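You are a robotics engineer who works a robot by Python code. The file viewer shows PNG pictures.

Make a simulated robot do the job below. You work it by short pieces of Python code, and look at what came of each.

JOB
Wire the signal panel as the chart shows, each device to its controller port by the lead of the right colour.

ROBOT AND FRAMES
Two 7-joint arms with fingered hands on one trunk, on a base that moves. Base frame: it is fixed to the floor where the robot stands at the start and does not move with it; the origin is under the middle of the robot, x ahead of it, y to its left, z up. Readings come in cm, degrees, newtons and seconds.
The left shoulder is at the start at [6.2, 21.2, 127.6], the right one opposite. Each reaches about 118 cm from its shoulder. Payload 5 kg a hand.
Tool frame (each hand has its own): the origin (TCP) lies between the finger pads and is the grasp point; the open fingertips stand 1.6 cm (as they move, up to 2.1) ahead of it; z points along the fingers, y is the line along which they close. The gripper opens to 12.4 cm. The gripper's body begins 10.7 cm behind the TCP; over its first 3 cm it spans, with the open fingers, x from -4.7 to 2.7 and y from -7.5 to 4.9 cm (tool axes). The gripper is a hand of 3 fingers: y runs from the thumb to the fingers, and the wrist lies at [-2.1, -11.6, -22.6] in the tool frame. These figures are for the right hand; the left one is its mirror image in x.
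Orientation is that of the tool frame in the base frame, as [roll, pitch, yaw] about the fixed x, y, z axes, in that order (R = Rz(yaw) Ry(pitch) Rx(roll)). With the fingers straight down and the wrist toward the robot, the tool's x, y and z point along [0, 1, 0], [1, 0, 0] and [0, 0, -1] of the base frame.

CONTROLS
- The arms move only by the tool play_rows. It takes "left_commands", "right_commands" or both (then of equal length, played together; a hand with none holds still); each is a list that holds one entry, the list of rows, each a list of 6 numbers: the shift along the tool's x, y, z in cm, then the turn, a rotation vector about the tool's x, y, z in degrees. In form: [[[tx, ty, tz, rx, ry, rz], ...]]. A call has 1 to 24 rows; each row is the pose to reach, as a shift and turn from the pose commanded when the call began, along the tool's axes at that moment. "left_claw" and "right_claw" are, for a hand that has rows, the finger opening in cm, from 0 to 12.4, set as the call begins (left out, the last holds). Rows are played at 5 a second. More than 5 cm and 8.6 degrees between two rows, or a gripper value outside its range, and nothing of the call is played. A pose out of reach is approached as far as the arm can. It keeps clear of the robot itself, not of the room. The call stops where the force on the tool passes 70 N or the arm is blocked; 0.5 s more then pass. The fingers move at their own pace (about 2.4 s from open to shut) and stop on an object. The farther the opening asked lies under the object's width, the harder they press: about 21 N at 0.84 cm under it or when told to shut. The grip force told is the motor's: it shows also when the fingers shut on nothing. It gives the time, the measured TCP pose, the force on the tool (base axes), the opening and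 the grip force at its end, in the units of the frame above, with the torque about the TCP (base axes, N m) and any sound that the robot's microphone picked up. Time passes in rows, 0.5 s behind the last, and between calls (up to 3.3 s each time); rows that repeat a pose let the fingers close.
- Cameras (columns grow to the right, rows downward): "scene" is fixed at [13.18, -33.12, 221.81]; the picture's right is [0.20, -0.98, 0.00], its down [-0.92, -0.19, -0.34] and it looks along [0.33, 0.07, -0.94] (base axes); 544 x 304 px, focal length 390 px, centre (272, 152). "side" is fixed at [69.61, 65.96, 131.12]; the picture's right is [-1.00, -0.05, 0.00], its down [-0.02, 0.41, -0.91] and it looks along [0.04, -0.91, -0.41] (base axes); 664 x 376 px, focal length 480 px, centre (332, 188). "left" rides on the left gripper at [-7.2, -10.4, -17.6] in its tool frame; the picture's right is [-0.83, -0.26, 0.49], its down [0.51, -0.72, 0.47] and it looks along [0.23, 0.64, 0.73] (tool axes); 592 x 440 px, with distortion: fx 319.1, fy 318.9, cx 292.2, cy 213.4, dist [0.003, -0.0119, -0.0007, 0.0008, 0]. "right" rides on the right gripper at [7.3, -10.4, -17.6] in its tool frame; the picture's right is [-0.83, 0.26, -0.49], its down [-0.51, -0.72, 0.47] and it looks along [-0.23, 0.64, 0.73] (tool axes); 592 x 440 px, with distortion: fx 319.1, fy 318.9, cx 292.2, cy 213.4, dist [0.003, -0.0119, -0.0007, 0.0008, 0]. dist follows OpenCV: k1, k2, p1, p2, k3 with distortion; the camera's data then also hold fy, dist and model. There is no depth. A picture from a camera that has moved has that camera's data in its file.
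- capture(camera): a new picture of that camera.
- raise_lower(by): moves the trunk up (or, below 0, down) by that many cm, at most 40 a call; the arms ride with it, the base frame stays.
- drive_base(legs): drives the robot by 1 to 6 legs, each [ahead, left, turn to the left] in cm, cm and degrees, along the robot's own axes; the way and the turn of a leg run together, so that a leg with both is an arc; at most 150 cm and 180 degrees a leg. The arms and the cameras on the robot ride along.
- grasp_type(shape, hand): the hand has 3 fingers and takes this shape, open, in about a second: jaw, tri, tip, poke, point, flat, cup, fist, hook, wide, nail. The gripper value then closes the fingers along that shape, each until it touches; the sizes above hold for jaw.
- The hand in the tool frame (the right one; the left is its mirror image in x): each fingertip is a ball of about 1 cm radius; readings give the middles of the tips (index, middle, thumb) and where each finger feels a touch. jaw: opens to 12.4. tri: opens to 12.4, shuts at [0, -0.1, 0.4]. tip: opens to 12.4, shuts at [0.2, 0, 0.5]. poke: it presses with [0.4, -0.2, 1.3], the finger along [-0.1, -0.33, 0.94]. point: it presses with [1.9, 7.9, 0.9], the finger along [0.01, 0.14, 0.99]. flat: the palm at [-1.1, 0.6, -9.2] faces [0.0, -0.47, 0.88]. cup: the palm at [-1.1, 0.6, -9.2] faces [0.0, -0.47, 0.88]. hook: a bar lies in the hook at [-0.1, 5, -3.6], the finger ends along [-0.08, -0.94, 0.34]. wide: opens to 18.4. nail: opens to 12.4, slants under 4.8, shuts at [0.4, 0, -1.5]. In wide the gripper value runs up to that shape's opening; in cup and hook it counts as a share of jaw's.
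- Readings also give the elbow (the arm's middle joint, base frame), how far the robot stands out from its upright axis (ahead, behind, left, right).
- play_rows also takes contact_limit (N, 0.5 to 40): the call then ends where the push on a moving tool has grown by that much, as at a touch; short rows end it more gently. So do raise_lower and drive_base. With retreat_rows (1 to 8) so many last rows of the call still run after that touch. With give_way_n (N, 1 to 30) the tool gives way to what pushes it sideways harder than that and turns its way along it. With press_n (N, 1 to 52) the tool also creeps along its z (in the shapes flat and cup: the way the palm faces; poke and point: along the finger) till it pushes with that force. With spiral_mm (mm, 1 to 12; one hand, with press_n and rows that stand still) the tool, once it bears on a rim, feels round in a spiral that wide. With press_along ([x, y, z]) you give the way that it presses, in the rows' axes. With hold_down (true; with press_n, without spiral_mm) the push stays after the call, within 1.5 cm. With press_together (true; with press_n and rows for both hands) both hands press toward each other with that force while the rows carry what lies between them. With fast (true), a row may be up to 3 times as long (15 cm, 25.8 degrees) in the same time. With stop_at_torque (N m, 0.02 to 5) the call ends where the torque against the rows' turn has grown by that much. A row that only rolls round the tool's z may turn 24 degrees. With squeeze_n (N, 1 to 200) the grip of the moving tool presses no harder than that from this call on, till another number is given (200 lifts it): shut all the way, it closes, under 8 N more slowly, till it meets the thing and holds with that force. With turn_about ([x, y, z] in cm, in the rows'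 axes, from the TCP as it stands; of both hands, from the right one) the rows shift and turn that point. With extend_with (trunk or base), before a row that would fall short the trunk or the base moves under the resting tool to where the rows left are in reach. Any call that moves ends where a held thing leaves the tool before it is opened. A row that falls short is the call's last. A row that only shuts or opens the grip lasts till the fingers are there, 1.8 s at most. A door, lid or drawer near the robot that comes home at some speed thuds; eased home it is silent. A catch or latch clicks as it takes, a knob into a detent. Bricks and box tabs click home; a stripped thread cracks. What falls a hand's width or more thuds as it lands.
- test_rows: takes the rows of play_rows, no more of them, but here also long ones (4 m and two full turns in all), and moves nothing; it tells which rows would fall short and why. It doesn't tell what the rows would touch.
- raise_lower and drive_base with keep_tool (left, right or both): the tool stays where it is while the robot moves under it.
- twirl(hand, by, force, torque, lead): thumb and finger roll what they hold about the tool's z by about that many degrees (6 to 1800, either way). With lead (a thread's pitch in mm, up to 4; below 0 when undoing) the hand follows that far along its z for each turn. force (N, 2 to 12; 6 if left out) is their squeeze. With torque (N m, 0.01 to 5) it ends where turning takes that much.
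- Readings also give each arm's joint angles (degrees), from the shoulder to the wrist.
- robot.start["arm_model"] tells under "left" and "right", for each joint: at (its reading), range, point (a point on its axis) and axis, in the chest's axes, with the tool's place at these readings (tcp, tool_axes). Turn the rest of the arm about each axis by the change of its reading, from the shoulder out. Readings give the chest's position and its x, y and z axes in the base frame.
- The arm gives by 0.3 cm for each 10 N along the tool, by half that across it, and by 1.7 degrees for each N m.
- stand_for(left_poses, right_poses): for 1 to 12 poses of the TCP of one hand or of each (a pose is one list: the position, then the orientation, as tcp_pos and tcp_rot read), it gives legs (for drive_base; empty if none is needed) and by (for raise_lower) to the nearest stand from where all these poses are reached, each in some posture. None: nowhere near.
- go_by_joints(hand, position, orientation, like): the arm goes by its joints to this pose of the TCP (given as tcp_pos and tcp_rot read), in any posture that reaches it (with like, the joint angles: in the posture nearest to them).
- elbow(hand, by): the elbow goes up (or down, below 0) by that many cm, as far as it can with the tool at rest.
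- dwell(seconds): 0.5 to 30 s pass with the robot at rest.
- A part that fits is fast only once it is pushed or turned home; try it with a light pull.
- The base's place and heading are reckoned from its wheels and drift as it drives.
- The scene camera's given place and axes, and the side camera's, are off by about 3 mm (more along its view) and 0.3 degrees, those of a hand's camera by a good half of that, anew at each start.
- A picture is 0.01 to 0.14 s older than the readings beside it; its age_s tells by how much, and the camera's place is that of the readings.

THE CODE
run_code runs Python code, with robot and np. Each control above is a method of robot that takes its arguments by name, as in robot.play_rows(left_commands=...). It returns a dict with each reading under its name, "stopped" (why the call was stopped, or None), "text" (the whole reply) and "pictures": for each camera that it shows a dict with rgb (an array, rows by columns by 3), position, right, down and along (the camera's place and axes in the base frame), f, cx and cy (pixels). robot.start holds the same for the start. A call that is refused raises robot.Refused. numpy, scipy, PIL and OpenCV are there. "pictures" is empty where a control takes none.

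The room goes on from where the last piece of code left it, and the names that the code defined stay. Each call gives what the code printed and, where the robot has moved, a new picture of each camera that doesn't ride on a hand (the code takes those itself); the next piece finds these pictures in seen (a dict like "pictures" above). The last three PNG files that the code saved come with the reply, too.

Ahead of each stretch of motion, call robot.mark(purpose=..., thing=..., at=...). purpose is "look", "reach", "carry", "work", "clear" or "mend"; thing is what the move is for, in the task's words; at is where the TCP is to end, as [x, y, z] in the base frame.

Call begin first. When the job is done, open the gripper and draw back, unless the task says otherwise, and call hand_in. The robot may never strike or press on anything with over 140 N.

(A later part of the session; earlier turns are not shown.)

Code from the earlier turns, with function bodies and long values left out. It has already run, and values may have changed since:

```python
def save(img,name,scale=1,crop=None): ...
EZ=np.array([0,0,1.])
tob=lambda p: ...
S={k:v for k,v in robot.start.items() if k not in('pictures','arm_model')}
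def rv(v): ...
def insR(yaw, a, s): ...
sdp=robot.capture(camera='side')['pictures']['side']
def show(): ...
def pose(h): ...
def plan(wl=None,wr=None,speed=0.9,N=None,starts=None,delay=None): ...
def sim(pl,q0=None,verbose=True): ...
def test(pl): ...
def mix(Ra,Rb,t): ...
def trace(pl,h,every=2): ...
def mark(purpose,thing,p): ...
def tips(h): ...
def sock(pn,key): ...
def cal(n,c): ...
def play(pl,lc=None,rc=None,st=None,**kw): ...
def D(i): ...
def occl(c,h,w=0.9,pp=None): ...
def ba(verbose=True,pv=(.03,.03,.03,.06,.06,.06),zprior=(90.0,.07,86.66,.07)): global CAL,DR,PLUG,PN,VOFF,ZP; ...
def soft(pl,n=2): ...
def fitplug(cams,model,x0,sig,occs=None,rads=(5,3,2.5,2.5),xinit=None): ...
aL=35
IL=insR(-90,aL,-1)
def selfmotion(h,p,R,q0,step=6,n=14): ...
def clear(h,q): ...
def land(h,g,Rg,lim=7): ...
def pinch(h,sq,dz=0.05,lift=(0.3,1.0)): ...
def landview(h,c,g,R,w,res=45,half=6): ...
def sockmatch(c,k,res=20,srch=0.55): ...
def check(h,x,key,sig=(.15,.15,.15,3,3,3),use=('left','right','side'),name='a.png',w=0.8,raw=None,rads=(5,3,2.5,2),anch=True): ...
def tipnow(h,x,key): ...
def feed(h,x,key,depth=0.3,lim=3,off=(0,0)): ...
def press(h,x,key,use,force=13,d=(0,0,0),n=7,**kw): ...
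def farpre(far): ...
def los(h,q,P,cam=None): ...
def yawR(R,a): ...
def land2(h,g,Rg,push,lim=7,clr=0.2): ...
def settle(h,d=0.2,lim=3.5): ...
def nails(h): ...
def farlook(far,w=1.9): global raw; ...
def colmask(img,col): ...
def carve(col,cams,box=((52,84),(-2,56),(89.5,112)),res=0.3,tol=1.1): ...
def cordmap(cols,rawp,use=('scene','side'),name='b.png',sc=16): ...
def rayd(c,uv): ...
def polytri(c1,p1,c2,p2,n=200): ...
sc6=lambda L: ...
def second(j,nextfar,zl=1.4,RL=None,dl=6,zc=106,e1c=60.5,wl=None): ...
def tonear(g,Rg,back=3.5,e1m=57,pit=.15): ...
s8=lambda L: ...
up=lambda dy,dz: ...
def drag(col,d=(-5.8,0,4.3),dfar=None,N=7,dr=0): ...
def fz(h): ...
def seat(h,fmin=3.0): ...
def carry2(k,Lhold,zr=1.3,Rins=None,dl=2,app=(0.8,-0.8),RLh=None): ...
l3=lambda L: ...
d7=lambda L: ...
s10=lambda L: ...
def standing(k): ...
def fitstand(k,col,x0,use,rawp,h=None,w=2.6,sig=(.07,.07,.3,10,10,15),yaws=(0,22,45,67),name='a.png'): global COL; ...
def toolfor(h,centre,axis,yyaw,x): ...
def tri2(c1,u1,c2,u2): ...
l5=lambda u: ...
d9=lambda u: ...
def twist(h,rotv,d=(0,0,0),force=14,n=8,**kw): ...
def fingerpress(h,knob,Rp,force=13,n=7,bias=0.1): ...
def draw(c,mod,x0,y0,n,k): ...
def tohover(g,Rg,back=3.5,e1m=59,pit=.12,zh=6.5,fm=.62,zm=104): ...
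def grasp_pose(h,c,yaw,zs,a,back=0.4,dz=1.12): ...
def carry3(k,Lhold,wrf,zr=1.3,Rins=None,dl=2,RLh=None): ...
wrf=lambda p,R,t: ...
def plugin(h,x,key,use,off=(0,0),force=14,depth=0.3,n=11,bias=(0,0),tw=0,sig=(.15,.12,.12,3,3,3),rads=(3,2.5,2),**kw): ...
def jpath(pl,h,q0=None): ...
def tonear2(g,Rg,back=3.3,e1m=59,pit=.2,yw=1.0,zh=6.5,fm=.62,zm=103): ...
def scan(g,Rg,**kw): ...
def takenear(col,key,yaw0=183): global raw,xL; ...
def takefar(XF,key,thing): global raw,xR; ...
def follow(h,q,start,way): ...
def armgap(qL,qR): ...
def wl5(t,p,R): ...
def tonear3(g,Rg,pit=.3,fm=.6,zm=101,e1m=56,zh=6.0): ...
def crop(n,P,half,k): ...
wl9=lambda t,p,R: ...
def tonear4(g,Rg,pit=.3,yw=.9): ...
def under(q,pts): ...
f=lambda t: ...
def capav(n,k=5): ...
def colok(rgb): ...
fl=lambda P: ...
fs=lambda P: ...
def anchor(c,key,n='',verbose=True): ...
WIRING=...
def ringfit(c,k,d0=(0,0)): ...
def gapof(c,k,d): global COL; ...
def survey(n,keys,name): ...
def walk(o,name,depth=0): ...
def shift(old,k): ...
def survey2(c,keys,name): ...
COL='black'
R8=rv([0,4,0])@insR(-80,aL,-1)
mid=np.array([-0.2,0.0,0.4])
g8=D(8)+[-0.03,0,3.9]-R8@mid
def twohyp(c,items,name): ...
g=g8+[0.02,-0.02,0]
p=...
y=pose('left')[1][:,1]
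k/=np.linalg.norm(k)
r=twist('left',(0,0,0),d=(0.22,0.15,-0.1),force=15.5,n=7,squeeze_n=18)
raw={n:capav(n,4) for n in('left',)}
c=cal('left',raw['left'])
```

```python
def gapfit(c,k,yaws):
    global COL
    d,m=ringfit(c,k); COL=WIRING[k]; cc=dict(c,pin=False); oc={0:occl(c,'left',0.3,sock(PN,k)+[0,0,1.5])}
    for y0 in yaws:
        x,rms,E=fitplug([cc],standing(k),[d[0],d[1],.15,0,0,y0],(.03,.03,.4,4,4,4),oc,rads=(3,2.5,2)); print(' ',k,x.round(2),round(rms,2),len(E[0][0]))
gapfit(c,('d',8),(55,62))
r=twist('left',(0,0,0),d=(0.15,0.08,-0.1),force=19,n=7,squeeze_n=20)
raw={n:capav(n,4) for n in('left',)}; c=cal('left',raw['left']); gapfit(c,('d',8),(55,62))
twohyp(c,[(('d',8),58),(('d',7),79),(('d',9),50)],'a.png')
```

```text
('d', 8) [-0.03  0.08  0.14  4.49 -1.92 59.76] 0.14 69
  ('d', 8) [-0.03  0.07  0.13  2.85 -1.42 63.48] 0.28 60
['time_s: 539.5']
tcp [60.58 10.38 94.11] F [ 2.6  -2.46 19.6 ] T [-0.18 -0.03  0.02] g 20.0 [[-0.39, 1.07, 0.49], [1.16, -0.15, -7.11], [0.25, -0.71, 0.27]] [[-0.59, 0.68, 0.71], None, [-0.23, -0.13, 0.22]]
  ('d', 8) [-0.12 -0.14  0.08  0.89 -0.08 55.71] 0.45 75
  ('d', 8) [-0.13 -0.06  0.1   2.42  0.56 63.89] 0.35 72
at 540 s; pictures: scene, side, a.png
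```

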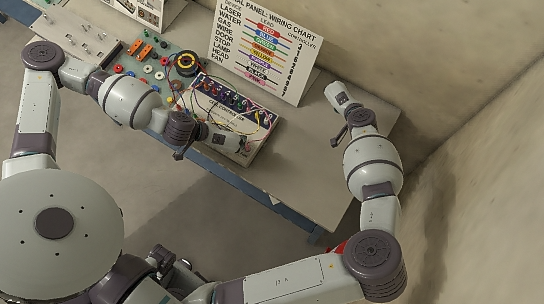

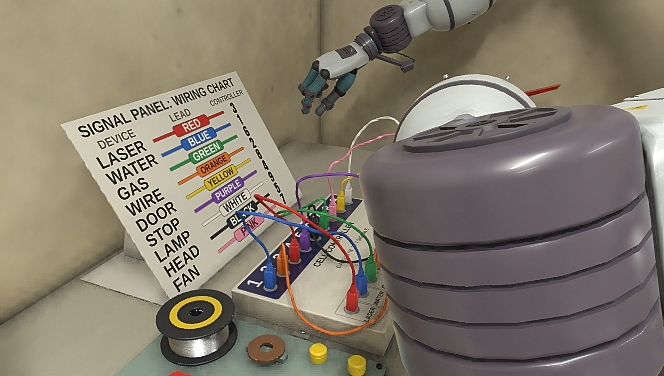

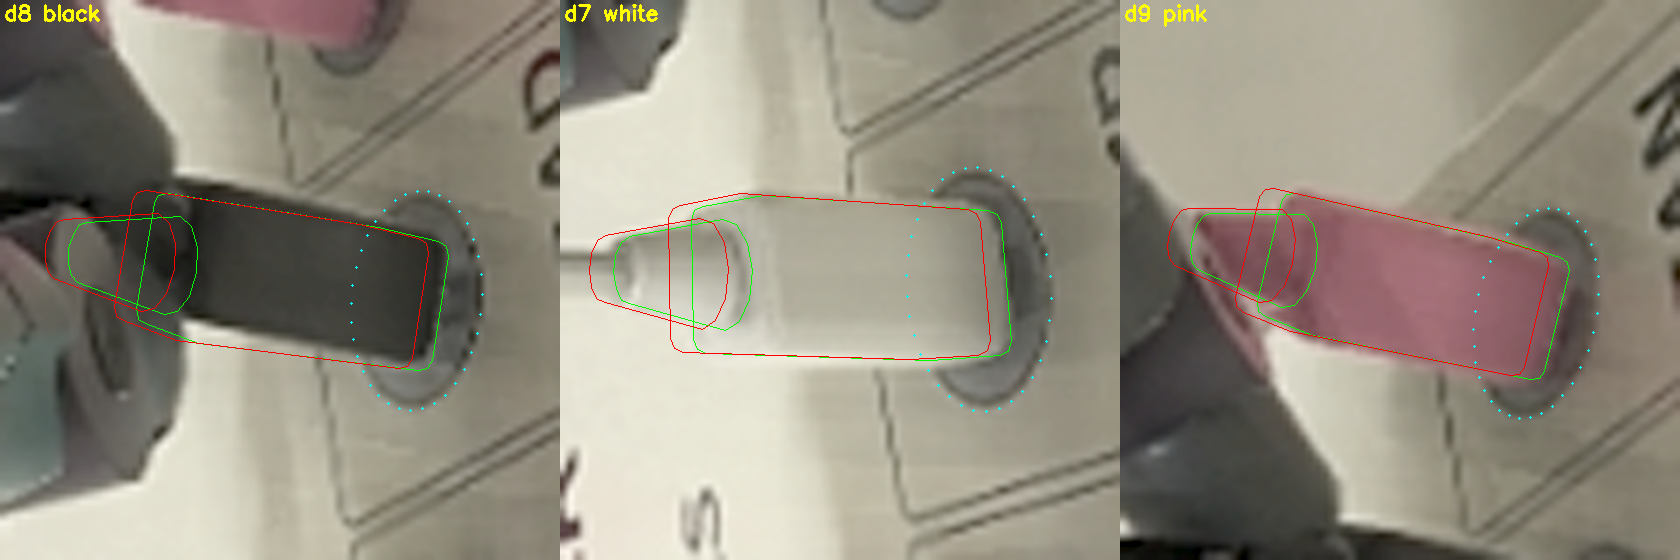

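```python
p,R=pose('left'); g=p+[-4.3,-0.6,2.2]
mark('clear','black plug in HEAD',g)
rows=[(p+[0,0,0.4],R),(p+[0,0,0.85],R),(p+[-0.8,-0.1,1.2],R),(p+[-2.3,-0.3,1.7],R),(p+[-3.7,-0.5,2.5],R),(g+[0,0,0.8],R)]
sim({'left':rows}); r=play({'left':rows},lc=1.7); show()
raw={n:capav(n,5) for n in('left',)}; c=cal('left',raw['left'])
for k,yw in((('d',8),(55,62)),(('d',7),(75,82)),(('d',9),(45,52)),(('d',6),(60,66))): gapfit(c,k,yw)
twohyp(c,[(('d',8),58),(('d',7),79),(('d',9),50)],'a.png'); save(raw['left']['rgb'],'b.png',2)
```

```text
rows 6 {('left', 'plugs'): (5.7, 'hand', 0)}
  left [103.  51. -97. 139.  30. -52.  21.] elbow [ 43.  66. 121.]
left tcp [56.68  9.94 96.32] q [102.  51. -96. 138.  30. -52.  20.] elbow [ 43.  66. 120.] wrist [ 45.  22. 116.] F [ 0.52 -0.55  0.4 ] w 1.69 g 0.0
right tcp [ 89.15 -12.86 102.39] q [ 137.   42. -136.   87.    2.   12.   74.] elbow [ 39. -42. 139.] wrist [ 75. -25. 119.] F [-0.29  0.21  1.2 ] w 2.13 g 0.0
  ('d', 8) [-0.08 -0.06  0.08 -0.04 -0.12 55.07] 0.53 47
  ('d', 8) [-0.08 -0.05  0.1   0.96 -0.63 61.56] 0.12 46
  ('d', 7) [-0.08 -0.14  0.24 -2.49 -1.35 72.03] 0.29 85
  ('d', 7) [-0.08 -0.07  0.08  0.52  5.5  91.34] 0.13 95
  ('d', 9) [-0.11 -0.06  0.15 -1.55  0.21 44.19] 0.22 52
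  ('d', 9) [-0.11 -0.05  0.14  0.13  2.03 47.79] 0.32 53
  ('d', 6) [-0.07 -0.1   0.2  -3.19 -2.25 64.81] 0.23 81
  ('d', 6) [-0.07 -0.09  0.13 -2.89  0.87 64.93] 0.19 84
at 541 s; pictures: scene, side, a.png, b.png
```

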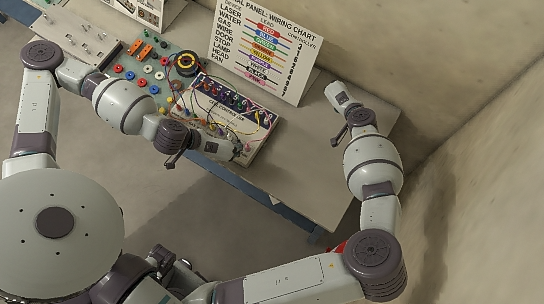

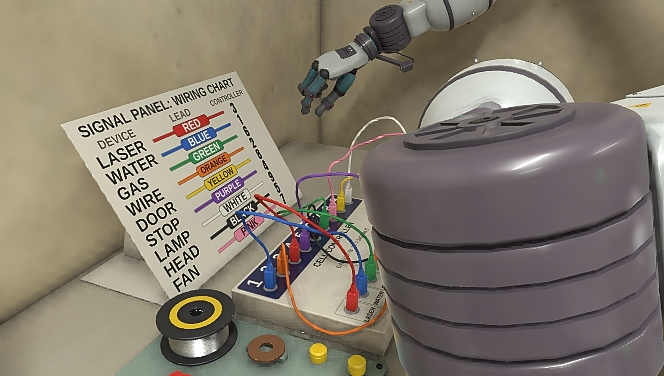

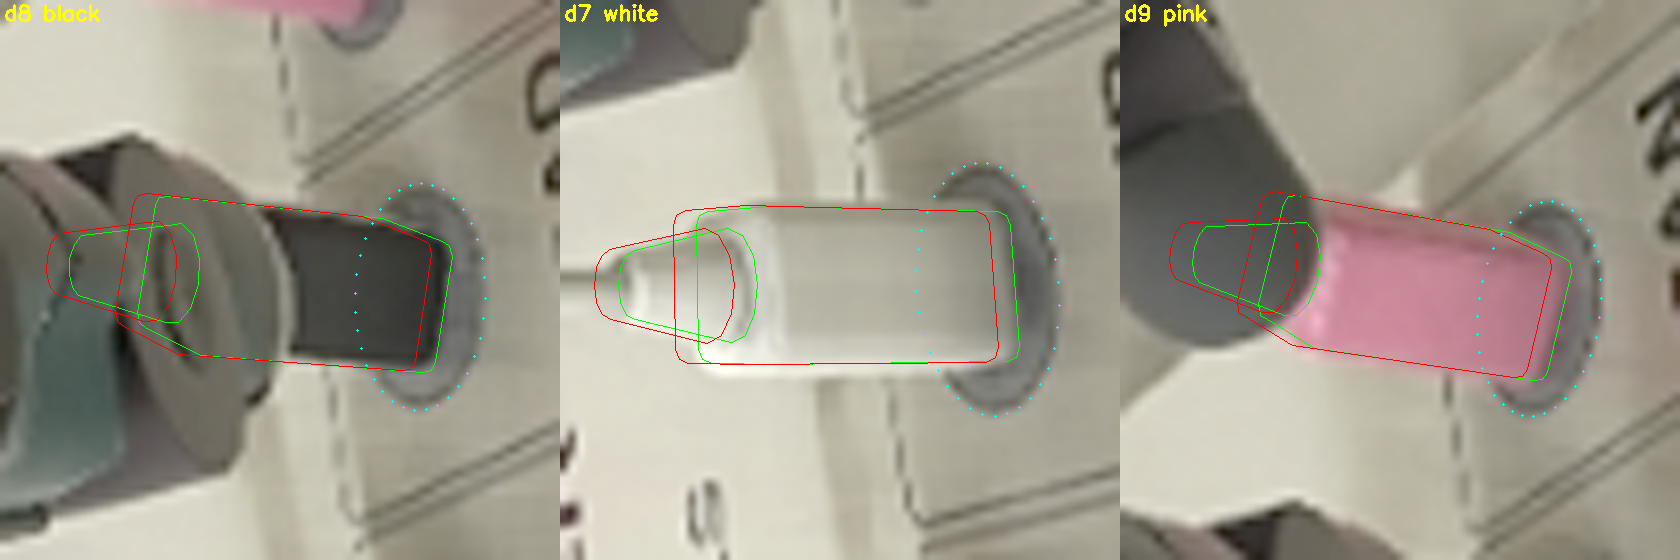

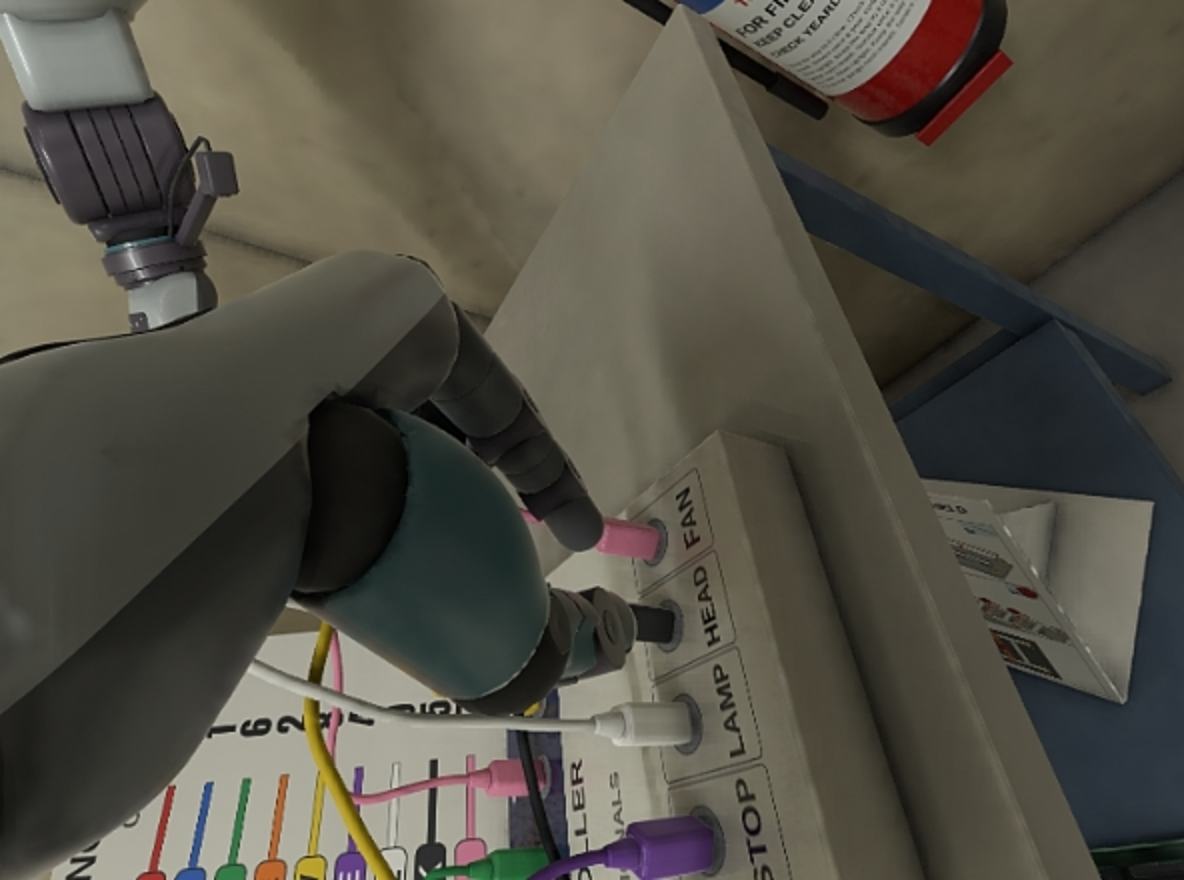

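```python
p,R=pose('left'); Rb=rv([0,6,0])@yawR(IL,-8)
wl=[([54.8,12,99.5],mix(R,Rb,.5)),([54.3,22,103.5],Rb),([54.3,36.5,105],Rb)]
pl=soft(plan(wl,None,speed=0.85)); sim(pl); trace(pl,'left',3); test(pl)
```

```text
rows 11 {}
  left [ 127.   90. -105.  135.  105.  -44.  -66.] elbow [ 15.  81. 127.]
    0 [56. 10. 97.] [104.  52. -97. 139.  33. -51.  18.] [ 43.  66. 121.] 
    3 [ 54.  18. 102.] [ 119.   64. -103.  140.   66.  -39.  -16.] [ 35.  73. 129.] 
    6 [ 54.  29. 105.] [ 124.   81. -104.  139.   93.  -40.  -49.] [ 22.  79. 128.] 
    9 [ 54.  36. 105.] [ 125.   90. -103.  136.  105.  -44.  -65.] [ 16.  81. 127.] 
    10 [ 54.  36. 105.] [ 125.   90. -103.  135.  105.  -44.  -66.] [ 15.  81. 127.] 
every row is in reach
at 541 s; pictures: scene, side
```

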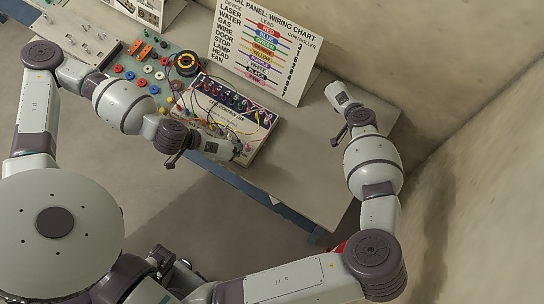

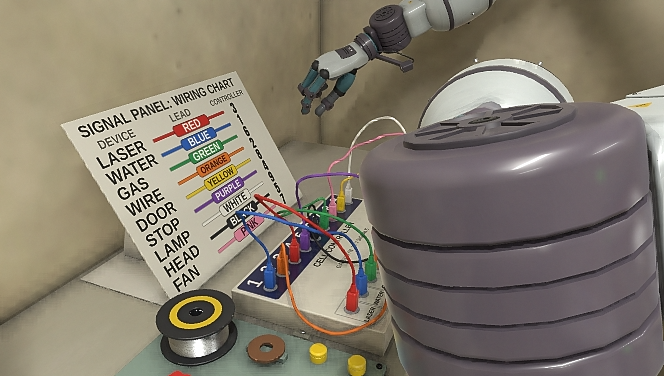

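```python
def vis(p,R,P):
    d=R.T@(P-(p+R@np.array([-7.2,-10.4,-17.6]))); x,y,z=d@np.array([[-.83,-.26,.49],[.51,-.72,.47],[.23,.64,.73]]).T
    return int(292+319*x/z),int(213+319*y/z)
for e,yw,pt in(([54.3,36.5,105],-8,6),([54.3,33,105],5,8),([54.3,34,104],0,6),([54.3,31,105],12,10)):
    Rb=rv([0,pt,0])@yawR(IL,yw); e=np.array(e); print(e,yw,{k[0]+str(k[1]):vis(e,Rb,sock(PN,k)) for k in[('c',1),('c',2),('c',3),('c',4),('d',1),('d',2),('d',3)]})
    pl=soft(plan([([54.8,12,99.5],mix(R,Rb,.5)),([54.3,22,103.5],Rb),(e,Rb)],None,speed=0.85)); Q=jpath(pl,'left'); print('   j4',Q[:,3].max().round(),Q[-1].round())
```

```text
[ 54.3  36.5 105. ] -8 {'c1': (326, 398), 'c2': (314, 366), 'c3': (304, 339), 'c4': (295, 315), 'd1': (389, 336), 'd2': (371, 304), 'd3': (355, 277)}
   j4 140.0 [ 125.   90. -103.  135.  105.  -44.  -66.]
[ 54.3  33.  105. ] 5 {'c1': (314, 391), 'c2': (307, 358), 'c3': (300, 328), 'c4': (293, 302), 'd1': (389, 357), 'd2': (375, 319), 'd3': (362, 285)}
   j4 143.0 [121.  85. -99. 141.  83. -45. -32.]
[ 54.3  34.  104. ] 0 {'c1': (318, 396), 'c2': (308, 363), 'c3': (300, 334), 'c4': (292, 307), 'd1': (388, 351), 'd2': (371, 314), 'd3': (357, 282)}
   j4 142.0 [ 121.   87. -102.  140.   88.  -41.  -44.]
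[ 54.3  31.  105. ] 12 {'c1': (304, 388), 'c2': (299, 355), 'c3': (294, 325), 'c4': (289, 297), 'd1': (383, 370), 'd2': (372, 330), 'd3': (362, 294)}
   j4 143.0 [119.  80. -96. 142.  74. -49. -15.]
at 541 s; pictures: none, as the robot has not moved
```

```python
Rb=rv([0,6,0])@yawR(IL,-8); Re=rv([0,1,0])@yawR(IL,-3); e=np.array([57,35.5,110.5])
print({k[0]+str(k[1]):vis(e,Re,sock(PN,k)) for k in WIRING})
pl=soft(plan([([54.8,12,99.5],mix(R,Rb,.5)),([54.6,21,105],Rb),(e,Re)],None,speed=0.85)); sim(pl); print(jpath(pl,'left')[:,3].max()); test(pl)
mark('clear','signal panel, wired',e)
r=play(pl); show()
raw={n:capav(n,8) for n in('left','side')}; c=cal('left',raw['left']); save(raw['left']['rgb'],'c.png',4,(250,150,520,440))
o=survey2(c,[('d',i) for i in range(1,7)]+[('c',i) for i in range(1,7)],'a.png')
```

```text
{'d1': (457, 314), 'd2': (435, 283), 'd3': (416, 256), 'd4': (400, 232), 'd5': (386, 211), 'd6': (373, 192), 'd7': (361, 176), 'd8': (351, 161), 'd9': (342, 148), 'c1': (386, 369), 'c2': (372, 339), 'c3': (360, 313), 'c4': (349, 290), 'c5': (340, 269), 'c6': (331, 250), 'c7': (323, 233), 'c8': (315, 218), 'c9': (309, 203)}
rows 11 {}
  left [ 131.   88. -102.  136.   98.  -44.  -54.] elbow [ 17.  80. 128.]
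140.19997893835583
every row is in reach
left tcp [ 56.82  35.3  110.61] q [126.  88. -97. 137.  98. -44. -54.] elbow [ 17.  80. 128.] wrist [ 46.  48. 130.] F [-0.12 -0.26  0.6 ] w 1.69 g 0.1
right tcp [ 89.13 -12.84 102.35] q [ 137.   42. -136.   87.    2.   12.   74.] elbow [ 39. -42. 139.] wrist [ 75. -25. 120.] F [0.97 0.25 0.  ] w 2.13 g 0.0
median shift [-0.14 -0.06]
('d', 1) red ring [-0.15 -0.05] 39 gap 0.1 tilt,yaw [ 1.  -1.  -2.7] rms 0.11 55
('d', 2) blue ring [-0.15 -0.07] 40 gap 0.29 tilt,yaw [-0.6  0.9 61.4] rms 0.11 52
('d', 3) green ring [-0.15 -0.05] 40 gap 0.18 tilt,yaw [ 0.4 -1.4 64.2] rms 0.28 49
('d', 4) orange ring [-0.16 -0.05] 40 gap 0.06 tilt,yaw [-0.9  0.8 27.3] rms 0.2 35
('d', 5) yellow ring [-0.15 -0.06] 40 gap 0.15 tilt,yaw [ 1.2 -0.3 71.2] rms 0.11 43
('d', 6) purple ring [-0.11 -0.05] 36 gap 0.07 tilt,yaw [-0.7  1.5 61. ] rms 0.14 42
('c', 1) blue ring [-0.16 -0.14] 37 gap 0.21 tilt,yaw [-0.8 -0.1 45.7] rms 0.13 23
('c', 2) orange ring [-0.14  0.05] 36 gap 0.05 tilt,yaw [ 2.  -0.6 22.4] rms 0.2 20
('c', 3) red ring [-0.11 -0.  ] 31 gap 0.1 tilt,yaw [ 0.4 -0.8 25.1] rms 0.12 44
('c', 4) purple ring [-0.12 -0.13] 38 gap 0.19 tilt,yaw [ -0.7   0.7 106.7] rms 0.18 27
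('c', 5) black ring [-0.1  -0.11] 40 gap 0.1 tilt,yaw [-1.2  0.7  3.6] rms 0.27 37
('c', 6) green ring [-0.14 -0.11] 41 gap 0.18 tilt,yaw [ 0.1 -0.2 -2.6] rms 0.07 35
at 544 s; pictures: scene, side, c.png, a.png
```

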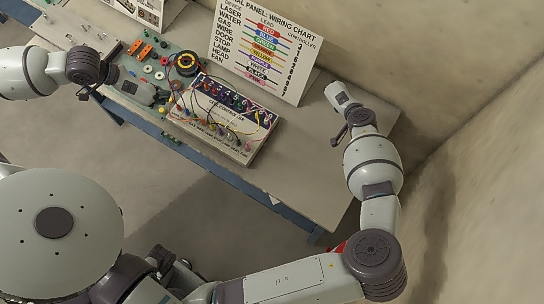

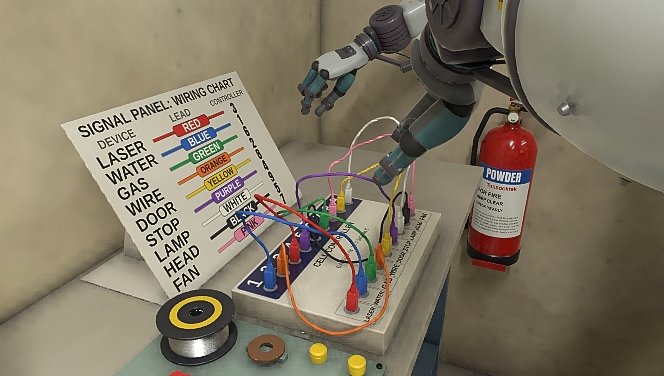

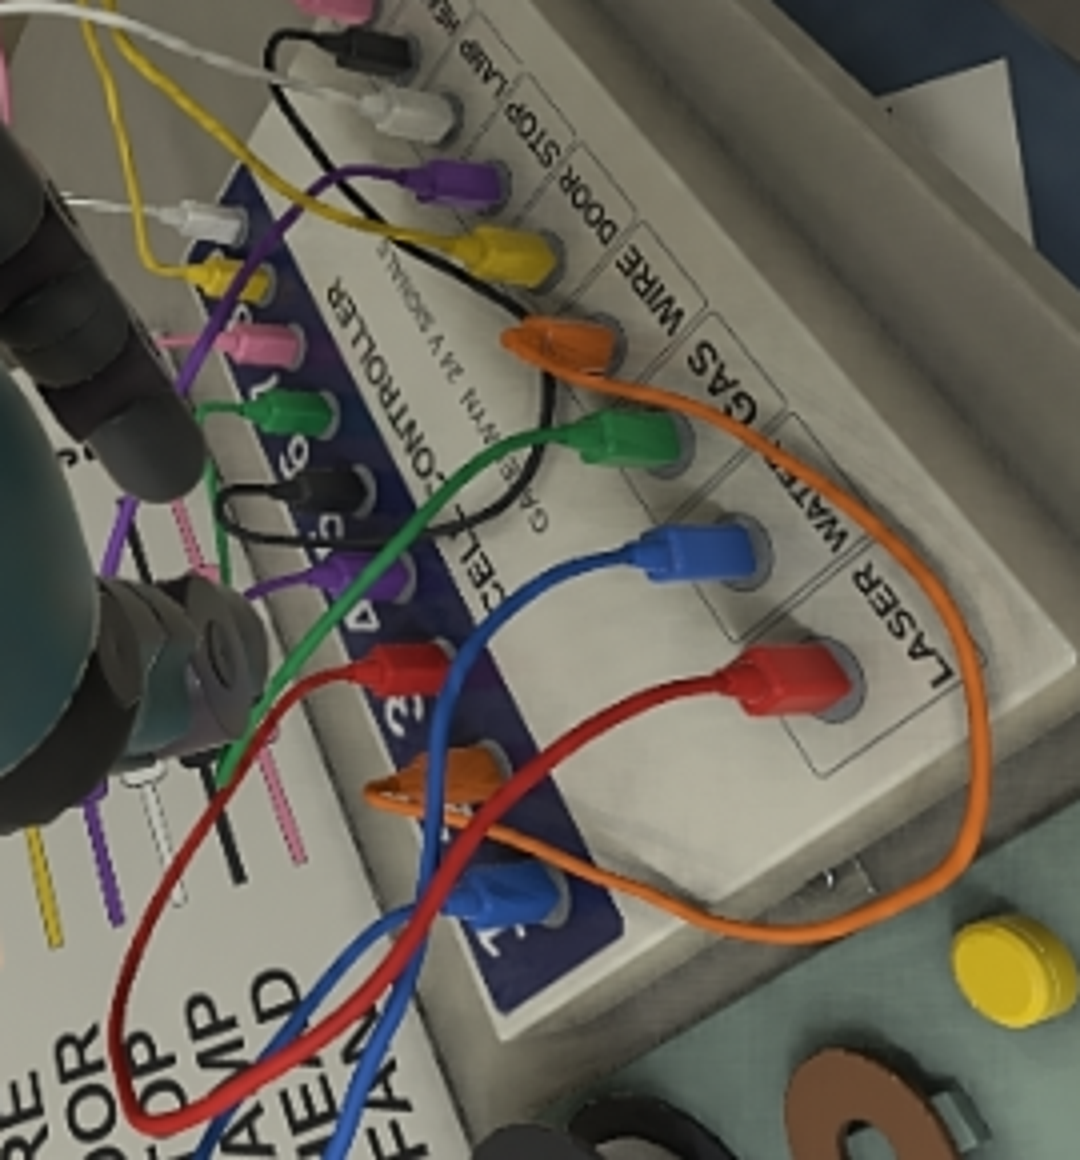

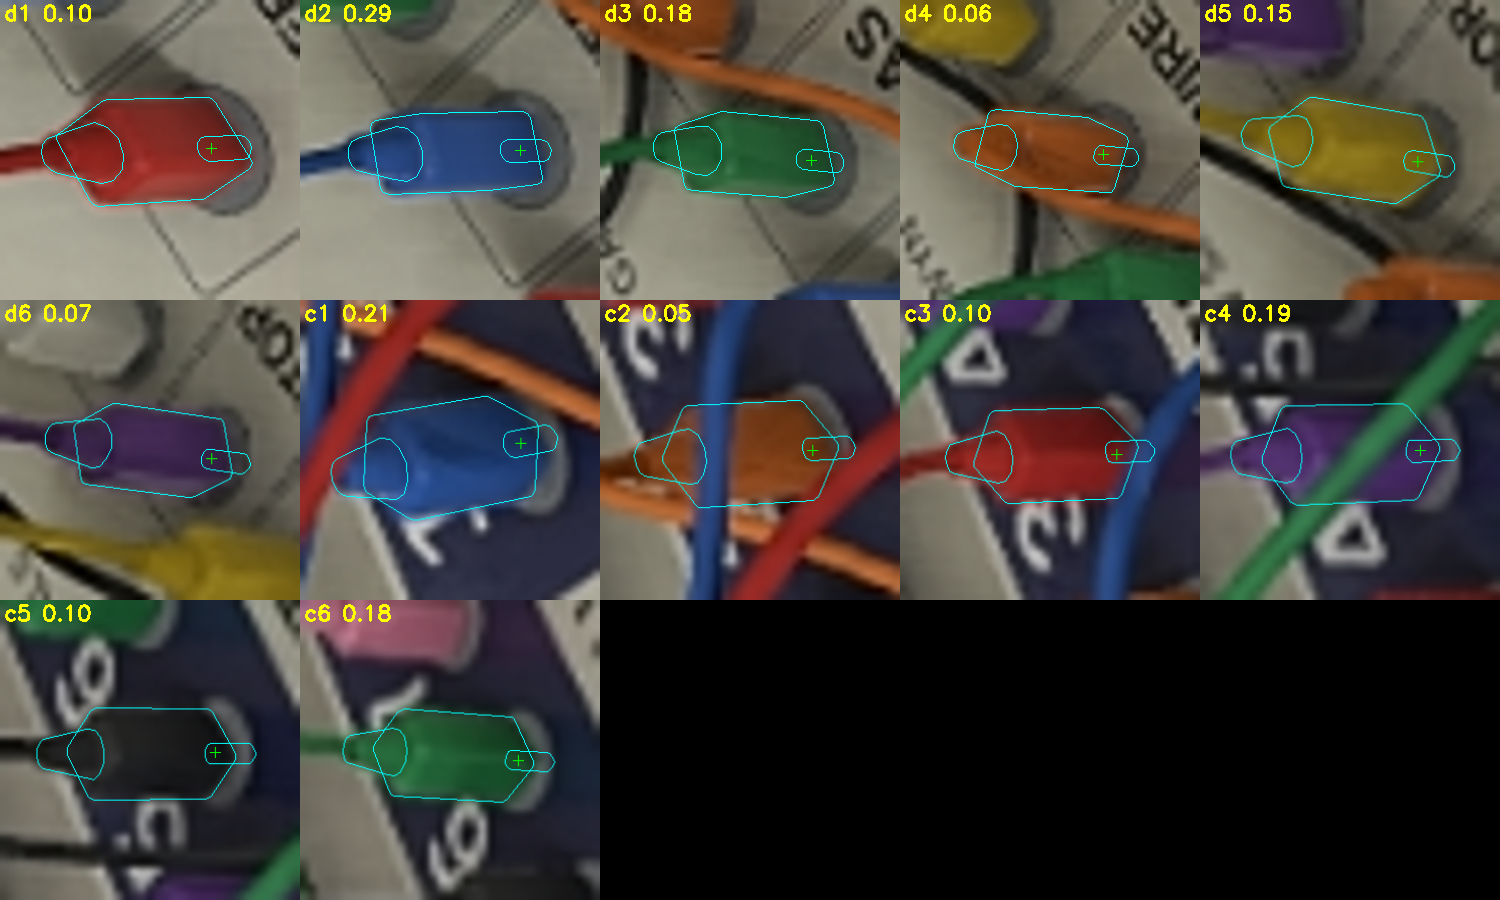

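```python
twohyp(c,[(('d',1),-3),(('d',2),61),(('d',3),66),(('c',1),10),(('c',4),15),(('c',6),5)],'a.png')
cS2=cal('side',raw['side']); c0=cal('side',sdp); sh={k:sockmatch(c0,k) for k in WIRING}; print({k[0]+str(k[1]):(v[0].round(2).tolist(),round(float(v[1]),2)) for k,v in sh.items() if v})
_rf=ringfit
ringfit=lambda c_,k,d0=(0,0):(np.array(sh[k][0][:2]),0)
twohyp(cS2,[(('d',1),-3),(('d',2),61),(('d',3),66),(('c',1),10),(('c',2),22),(('c',4),15)],'b.png')
ringfit=_rf
```

```text
{'d1': ([-0.03, 0.05], 0.98), 'd2': ([-0.03, 0.05], 0.98), 'd3': ([-0.03, 0.05], 0.98), 'd4': ([-0.04, 0.06], 0.97), 'd5': ([-0.04, 0.07], 0.97), 'd6': ([-0.04, 0.05], 0.97), 'd7': ([-0.05, 0.07], 0.97), 'd8': ([-0.05, 0.07], 0.96), 'd9': ([-0.05, 0.08], 0.94), 'c1': ([-0.04, 0.03], 0.98), 'c2': ([-0.04, 0.03], 0.98), 'c3': ([-0.05, 0.04], 0.97), 'c4': ([-0.05, 0.06], 0.97), 'c5': ([-0.06, 0.06], 0.97), 'c6': ([-0.06, 0.07], 0.94), 'c7': ([-0.07, 0.09], 0.94), 'c8': ([-0.07, 0.08], 0.95), 'c9': ([-0.07, 0.11], 0.95)}
at 544 s; pictures: a.png, b.png
```

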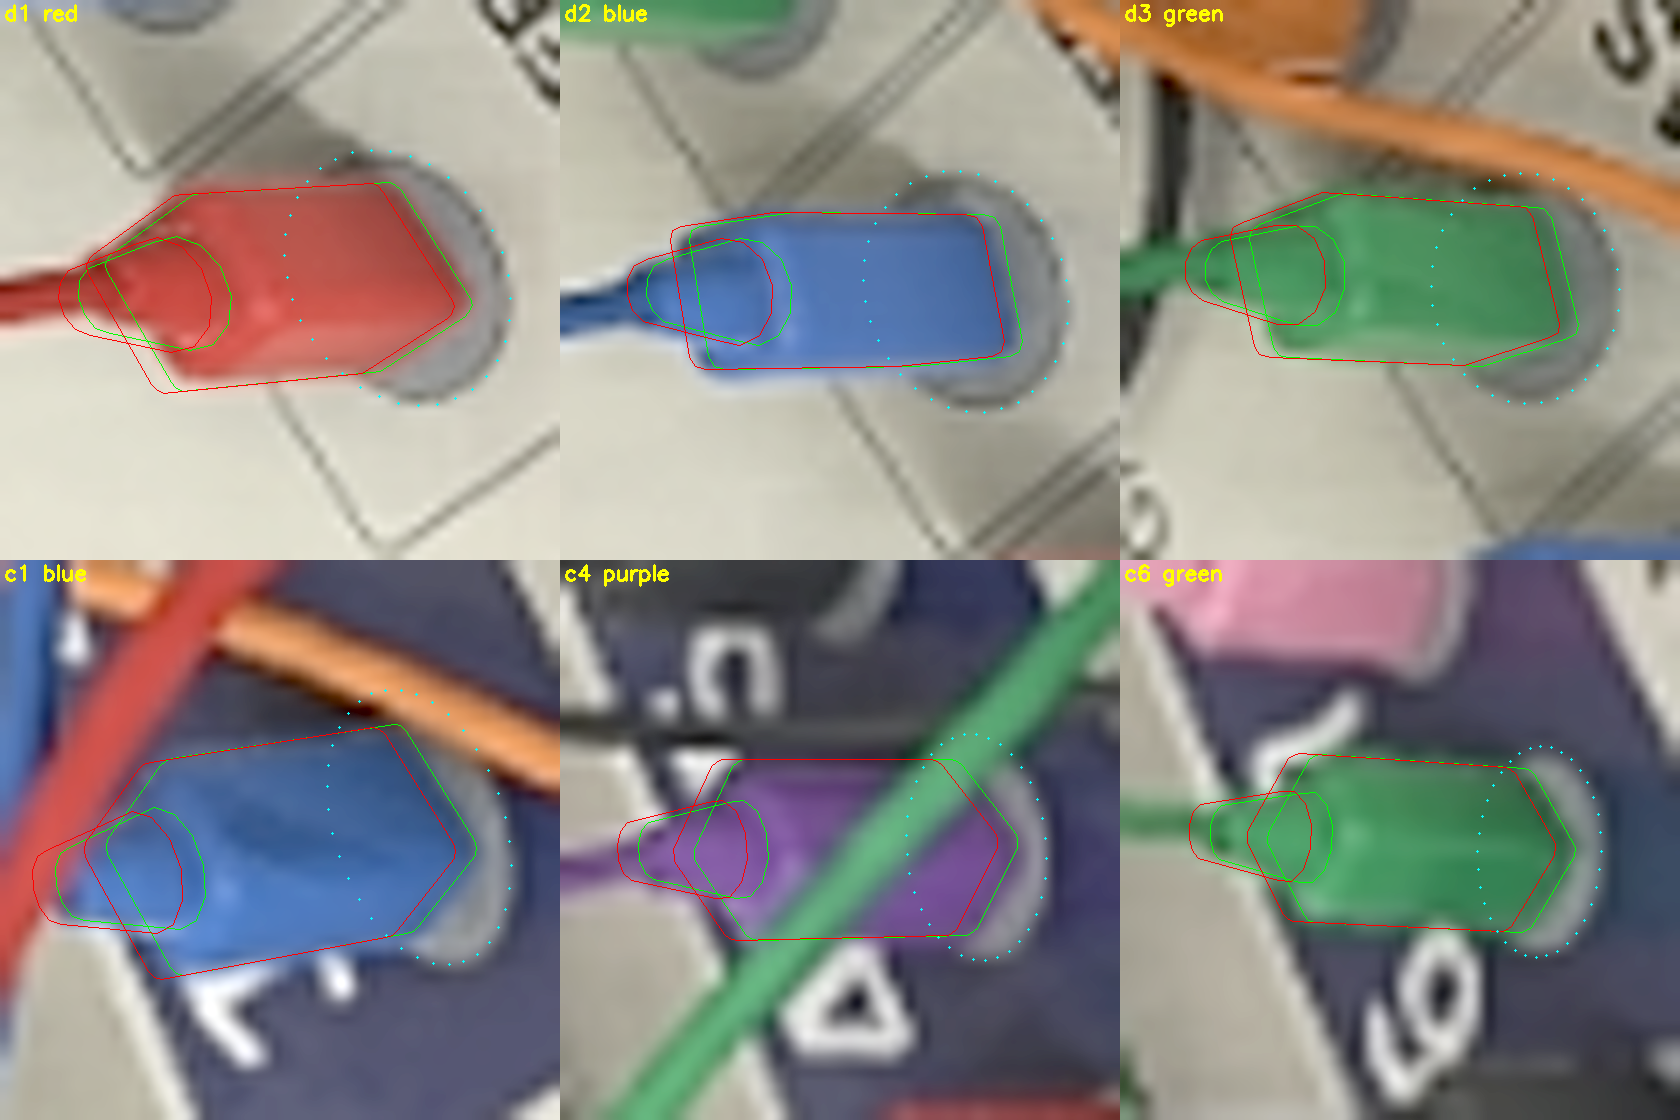

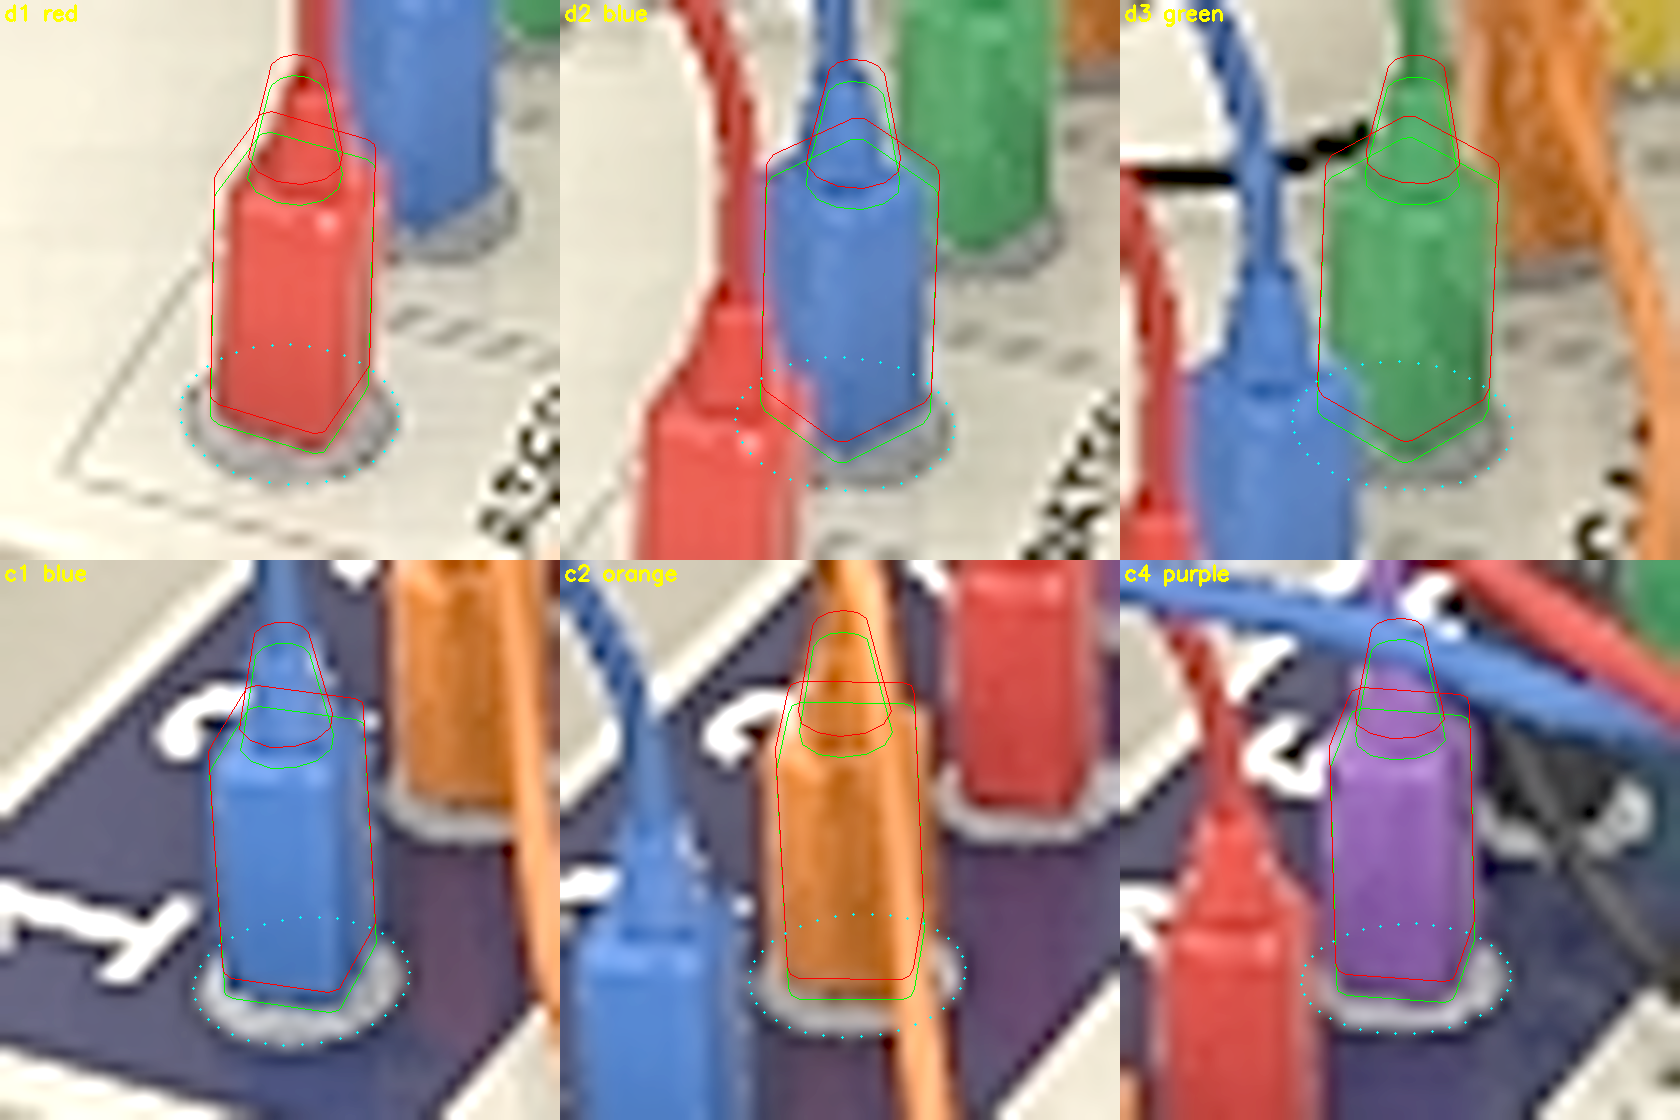

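```python
COL='blue'
R2=rv([0,4,0])@insR(-80,aL,-1); y=R2[:,1]; k=np.cross(y,EZ); k/=np.linalg.norm(k); R2=rv(k*5)@R2
g2=D(2)+[0.02,0.05,3.85]-R2@mid; pre=g2+[-2.5,-0.3,1.2]; p,R=pose('left'); print(g2)
wl=[([56.6,33.6,102],mix(R,R2,.6)),(pre,R2)]
pl=soft(plan(wl,None,speed=0.75)); sim(pl); trace(pl,'left'); test(pl)
q=jpath(pl,'left')[-1]; print(los('left',q,D(2)+[0,0,1]))
```

```text
[60.71 33.12 94.28]
rows 8 {}
  left [ 112.   82. -108.  136.   55.  -28.  -16.] elbow [ 22.  79. 126.]
    0 [ 57.  35. 110.] [125.  88. -98. 137.  95. -43. -51.] [ 17.  80. 128.] 
    2 [ 57.  34. 104.] [ 120.   87. -102.  139.   81.  -36.  -40.] [ 18.  80. 127.] 
    4 [57. 33. 98.] [ 115.   84. -106.  138.   63.  -30.  -23.] [ 20.  80. 126.] 
    6 [58. 33. 96.] [ 112.   82. -107.  136.   56.  -29.  -17.] [ 22.  79. 126.] 
    7 [58. 33. 95.] [ 112.   82. -107.  136.   55.  -28.  -16.] [ 22.  79. 126.] 
every row is in reach
(6.4, 'hand')
at 544 s; pictures: scene, side
```

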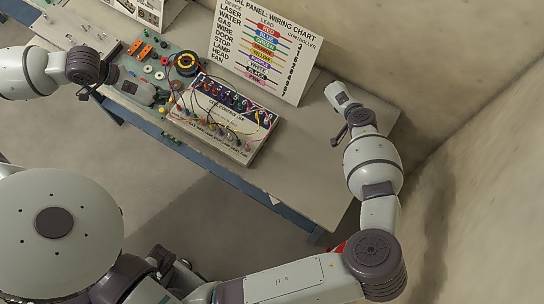

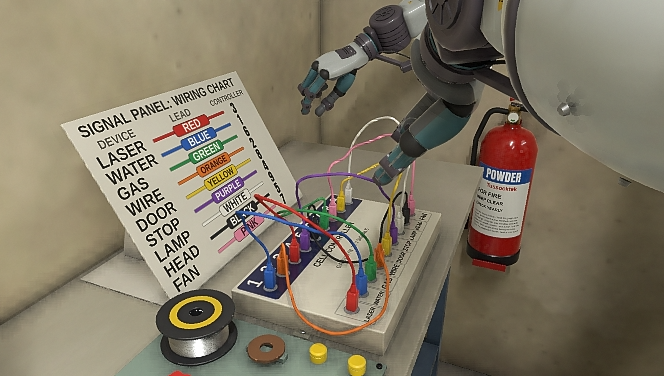

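```python
mark('mend','blue plug in WATER, press home',g2)
r=play(pl); show()
raw={n:capav(n,5) for n in('left','side')}; c=cal('left',raw['left'])
for k in[('d',i) for i in range(1,5)]: print(k,ringfit(c,k))
for k,yw in((('d',2),(58,65)),(('d',1),(-5,3)),(('d',3),(62,70))): gapfit(c,k,yw)
twohyp(c,[(('d',2),61),(('d',1),-3),(('d',3),66)],'a.png'); save(raw['left']['rgb'],'b.png',2)
```

```text
left tcp [57.95 33.06 95.35] q [ 114.   82. -110.  136.   55.  -28.  -16.] elbow [ 22.  79. 126.] wrist [ 46.  44. 115.] F [ 0.31 -0.85  0.  ] w 1.69 g 0.2
right tcp [ 89.23 -12.87 102.33] q [ 136.   42. -136.   87.    2.   12.   74.] elbow [ 39. -42. 139.] wrist [ 75. -26. 119.] F [ 0.57 -0.11  0.  ] w 2.13 g 0.0
('d', 1) (array([-0.29,  0.17]), 41)
('d', 2) (array([-0.29,  0.2 ]), 41)
('d', 3) (array([-0.32,  0.23]), 38)
('d', 4) (array([-0.31,  0.27]), 40)
  ('d', 2) [-0.29  0.2   0.15  0.    0.   58.  ] 0.28 43
  ('d', 2) [-0.3   0.19  0.18 -0.32  0.13 64.05] 0.15 41
  ('d', 1) [-0.29  0.17  0.08  1.35 -0.06 -1.7 ] 0.13 97
  ('d', 1) [-0.29  0.17  0.07  1.42  0.46  0.46] 0.07 98
  ('d', 3) [-0.33  0.22  0.05  1.09 -0.92 61.29] 0.23 38
  ('d', 3) [-0.33  0.18  0.08 -0.75 -1.19 67.55] 0.44 37
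at 546 s; pictures: scene, side, a.png, b.png
```

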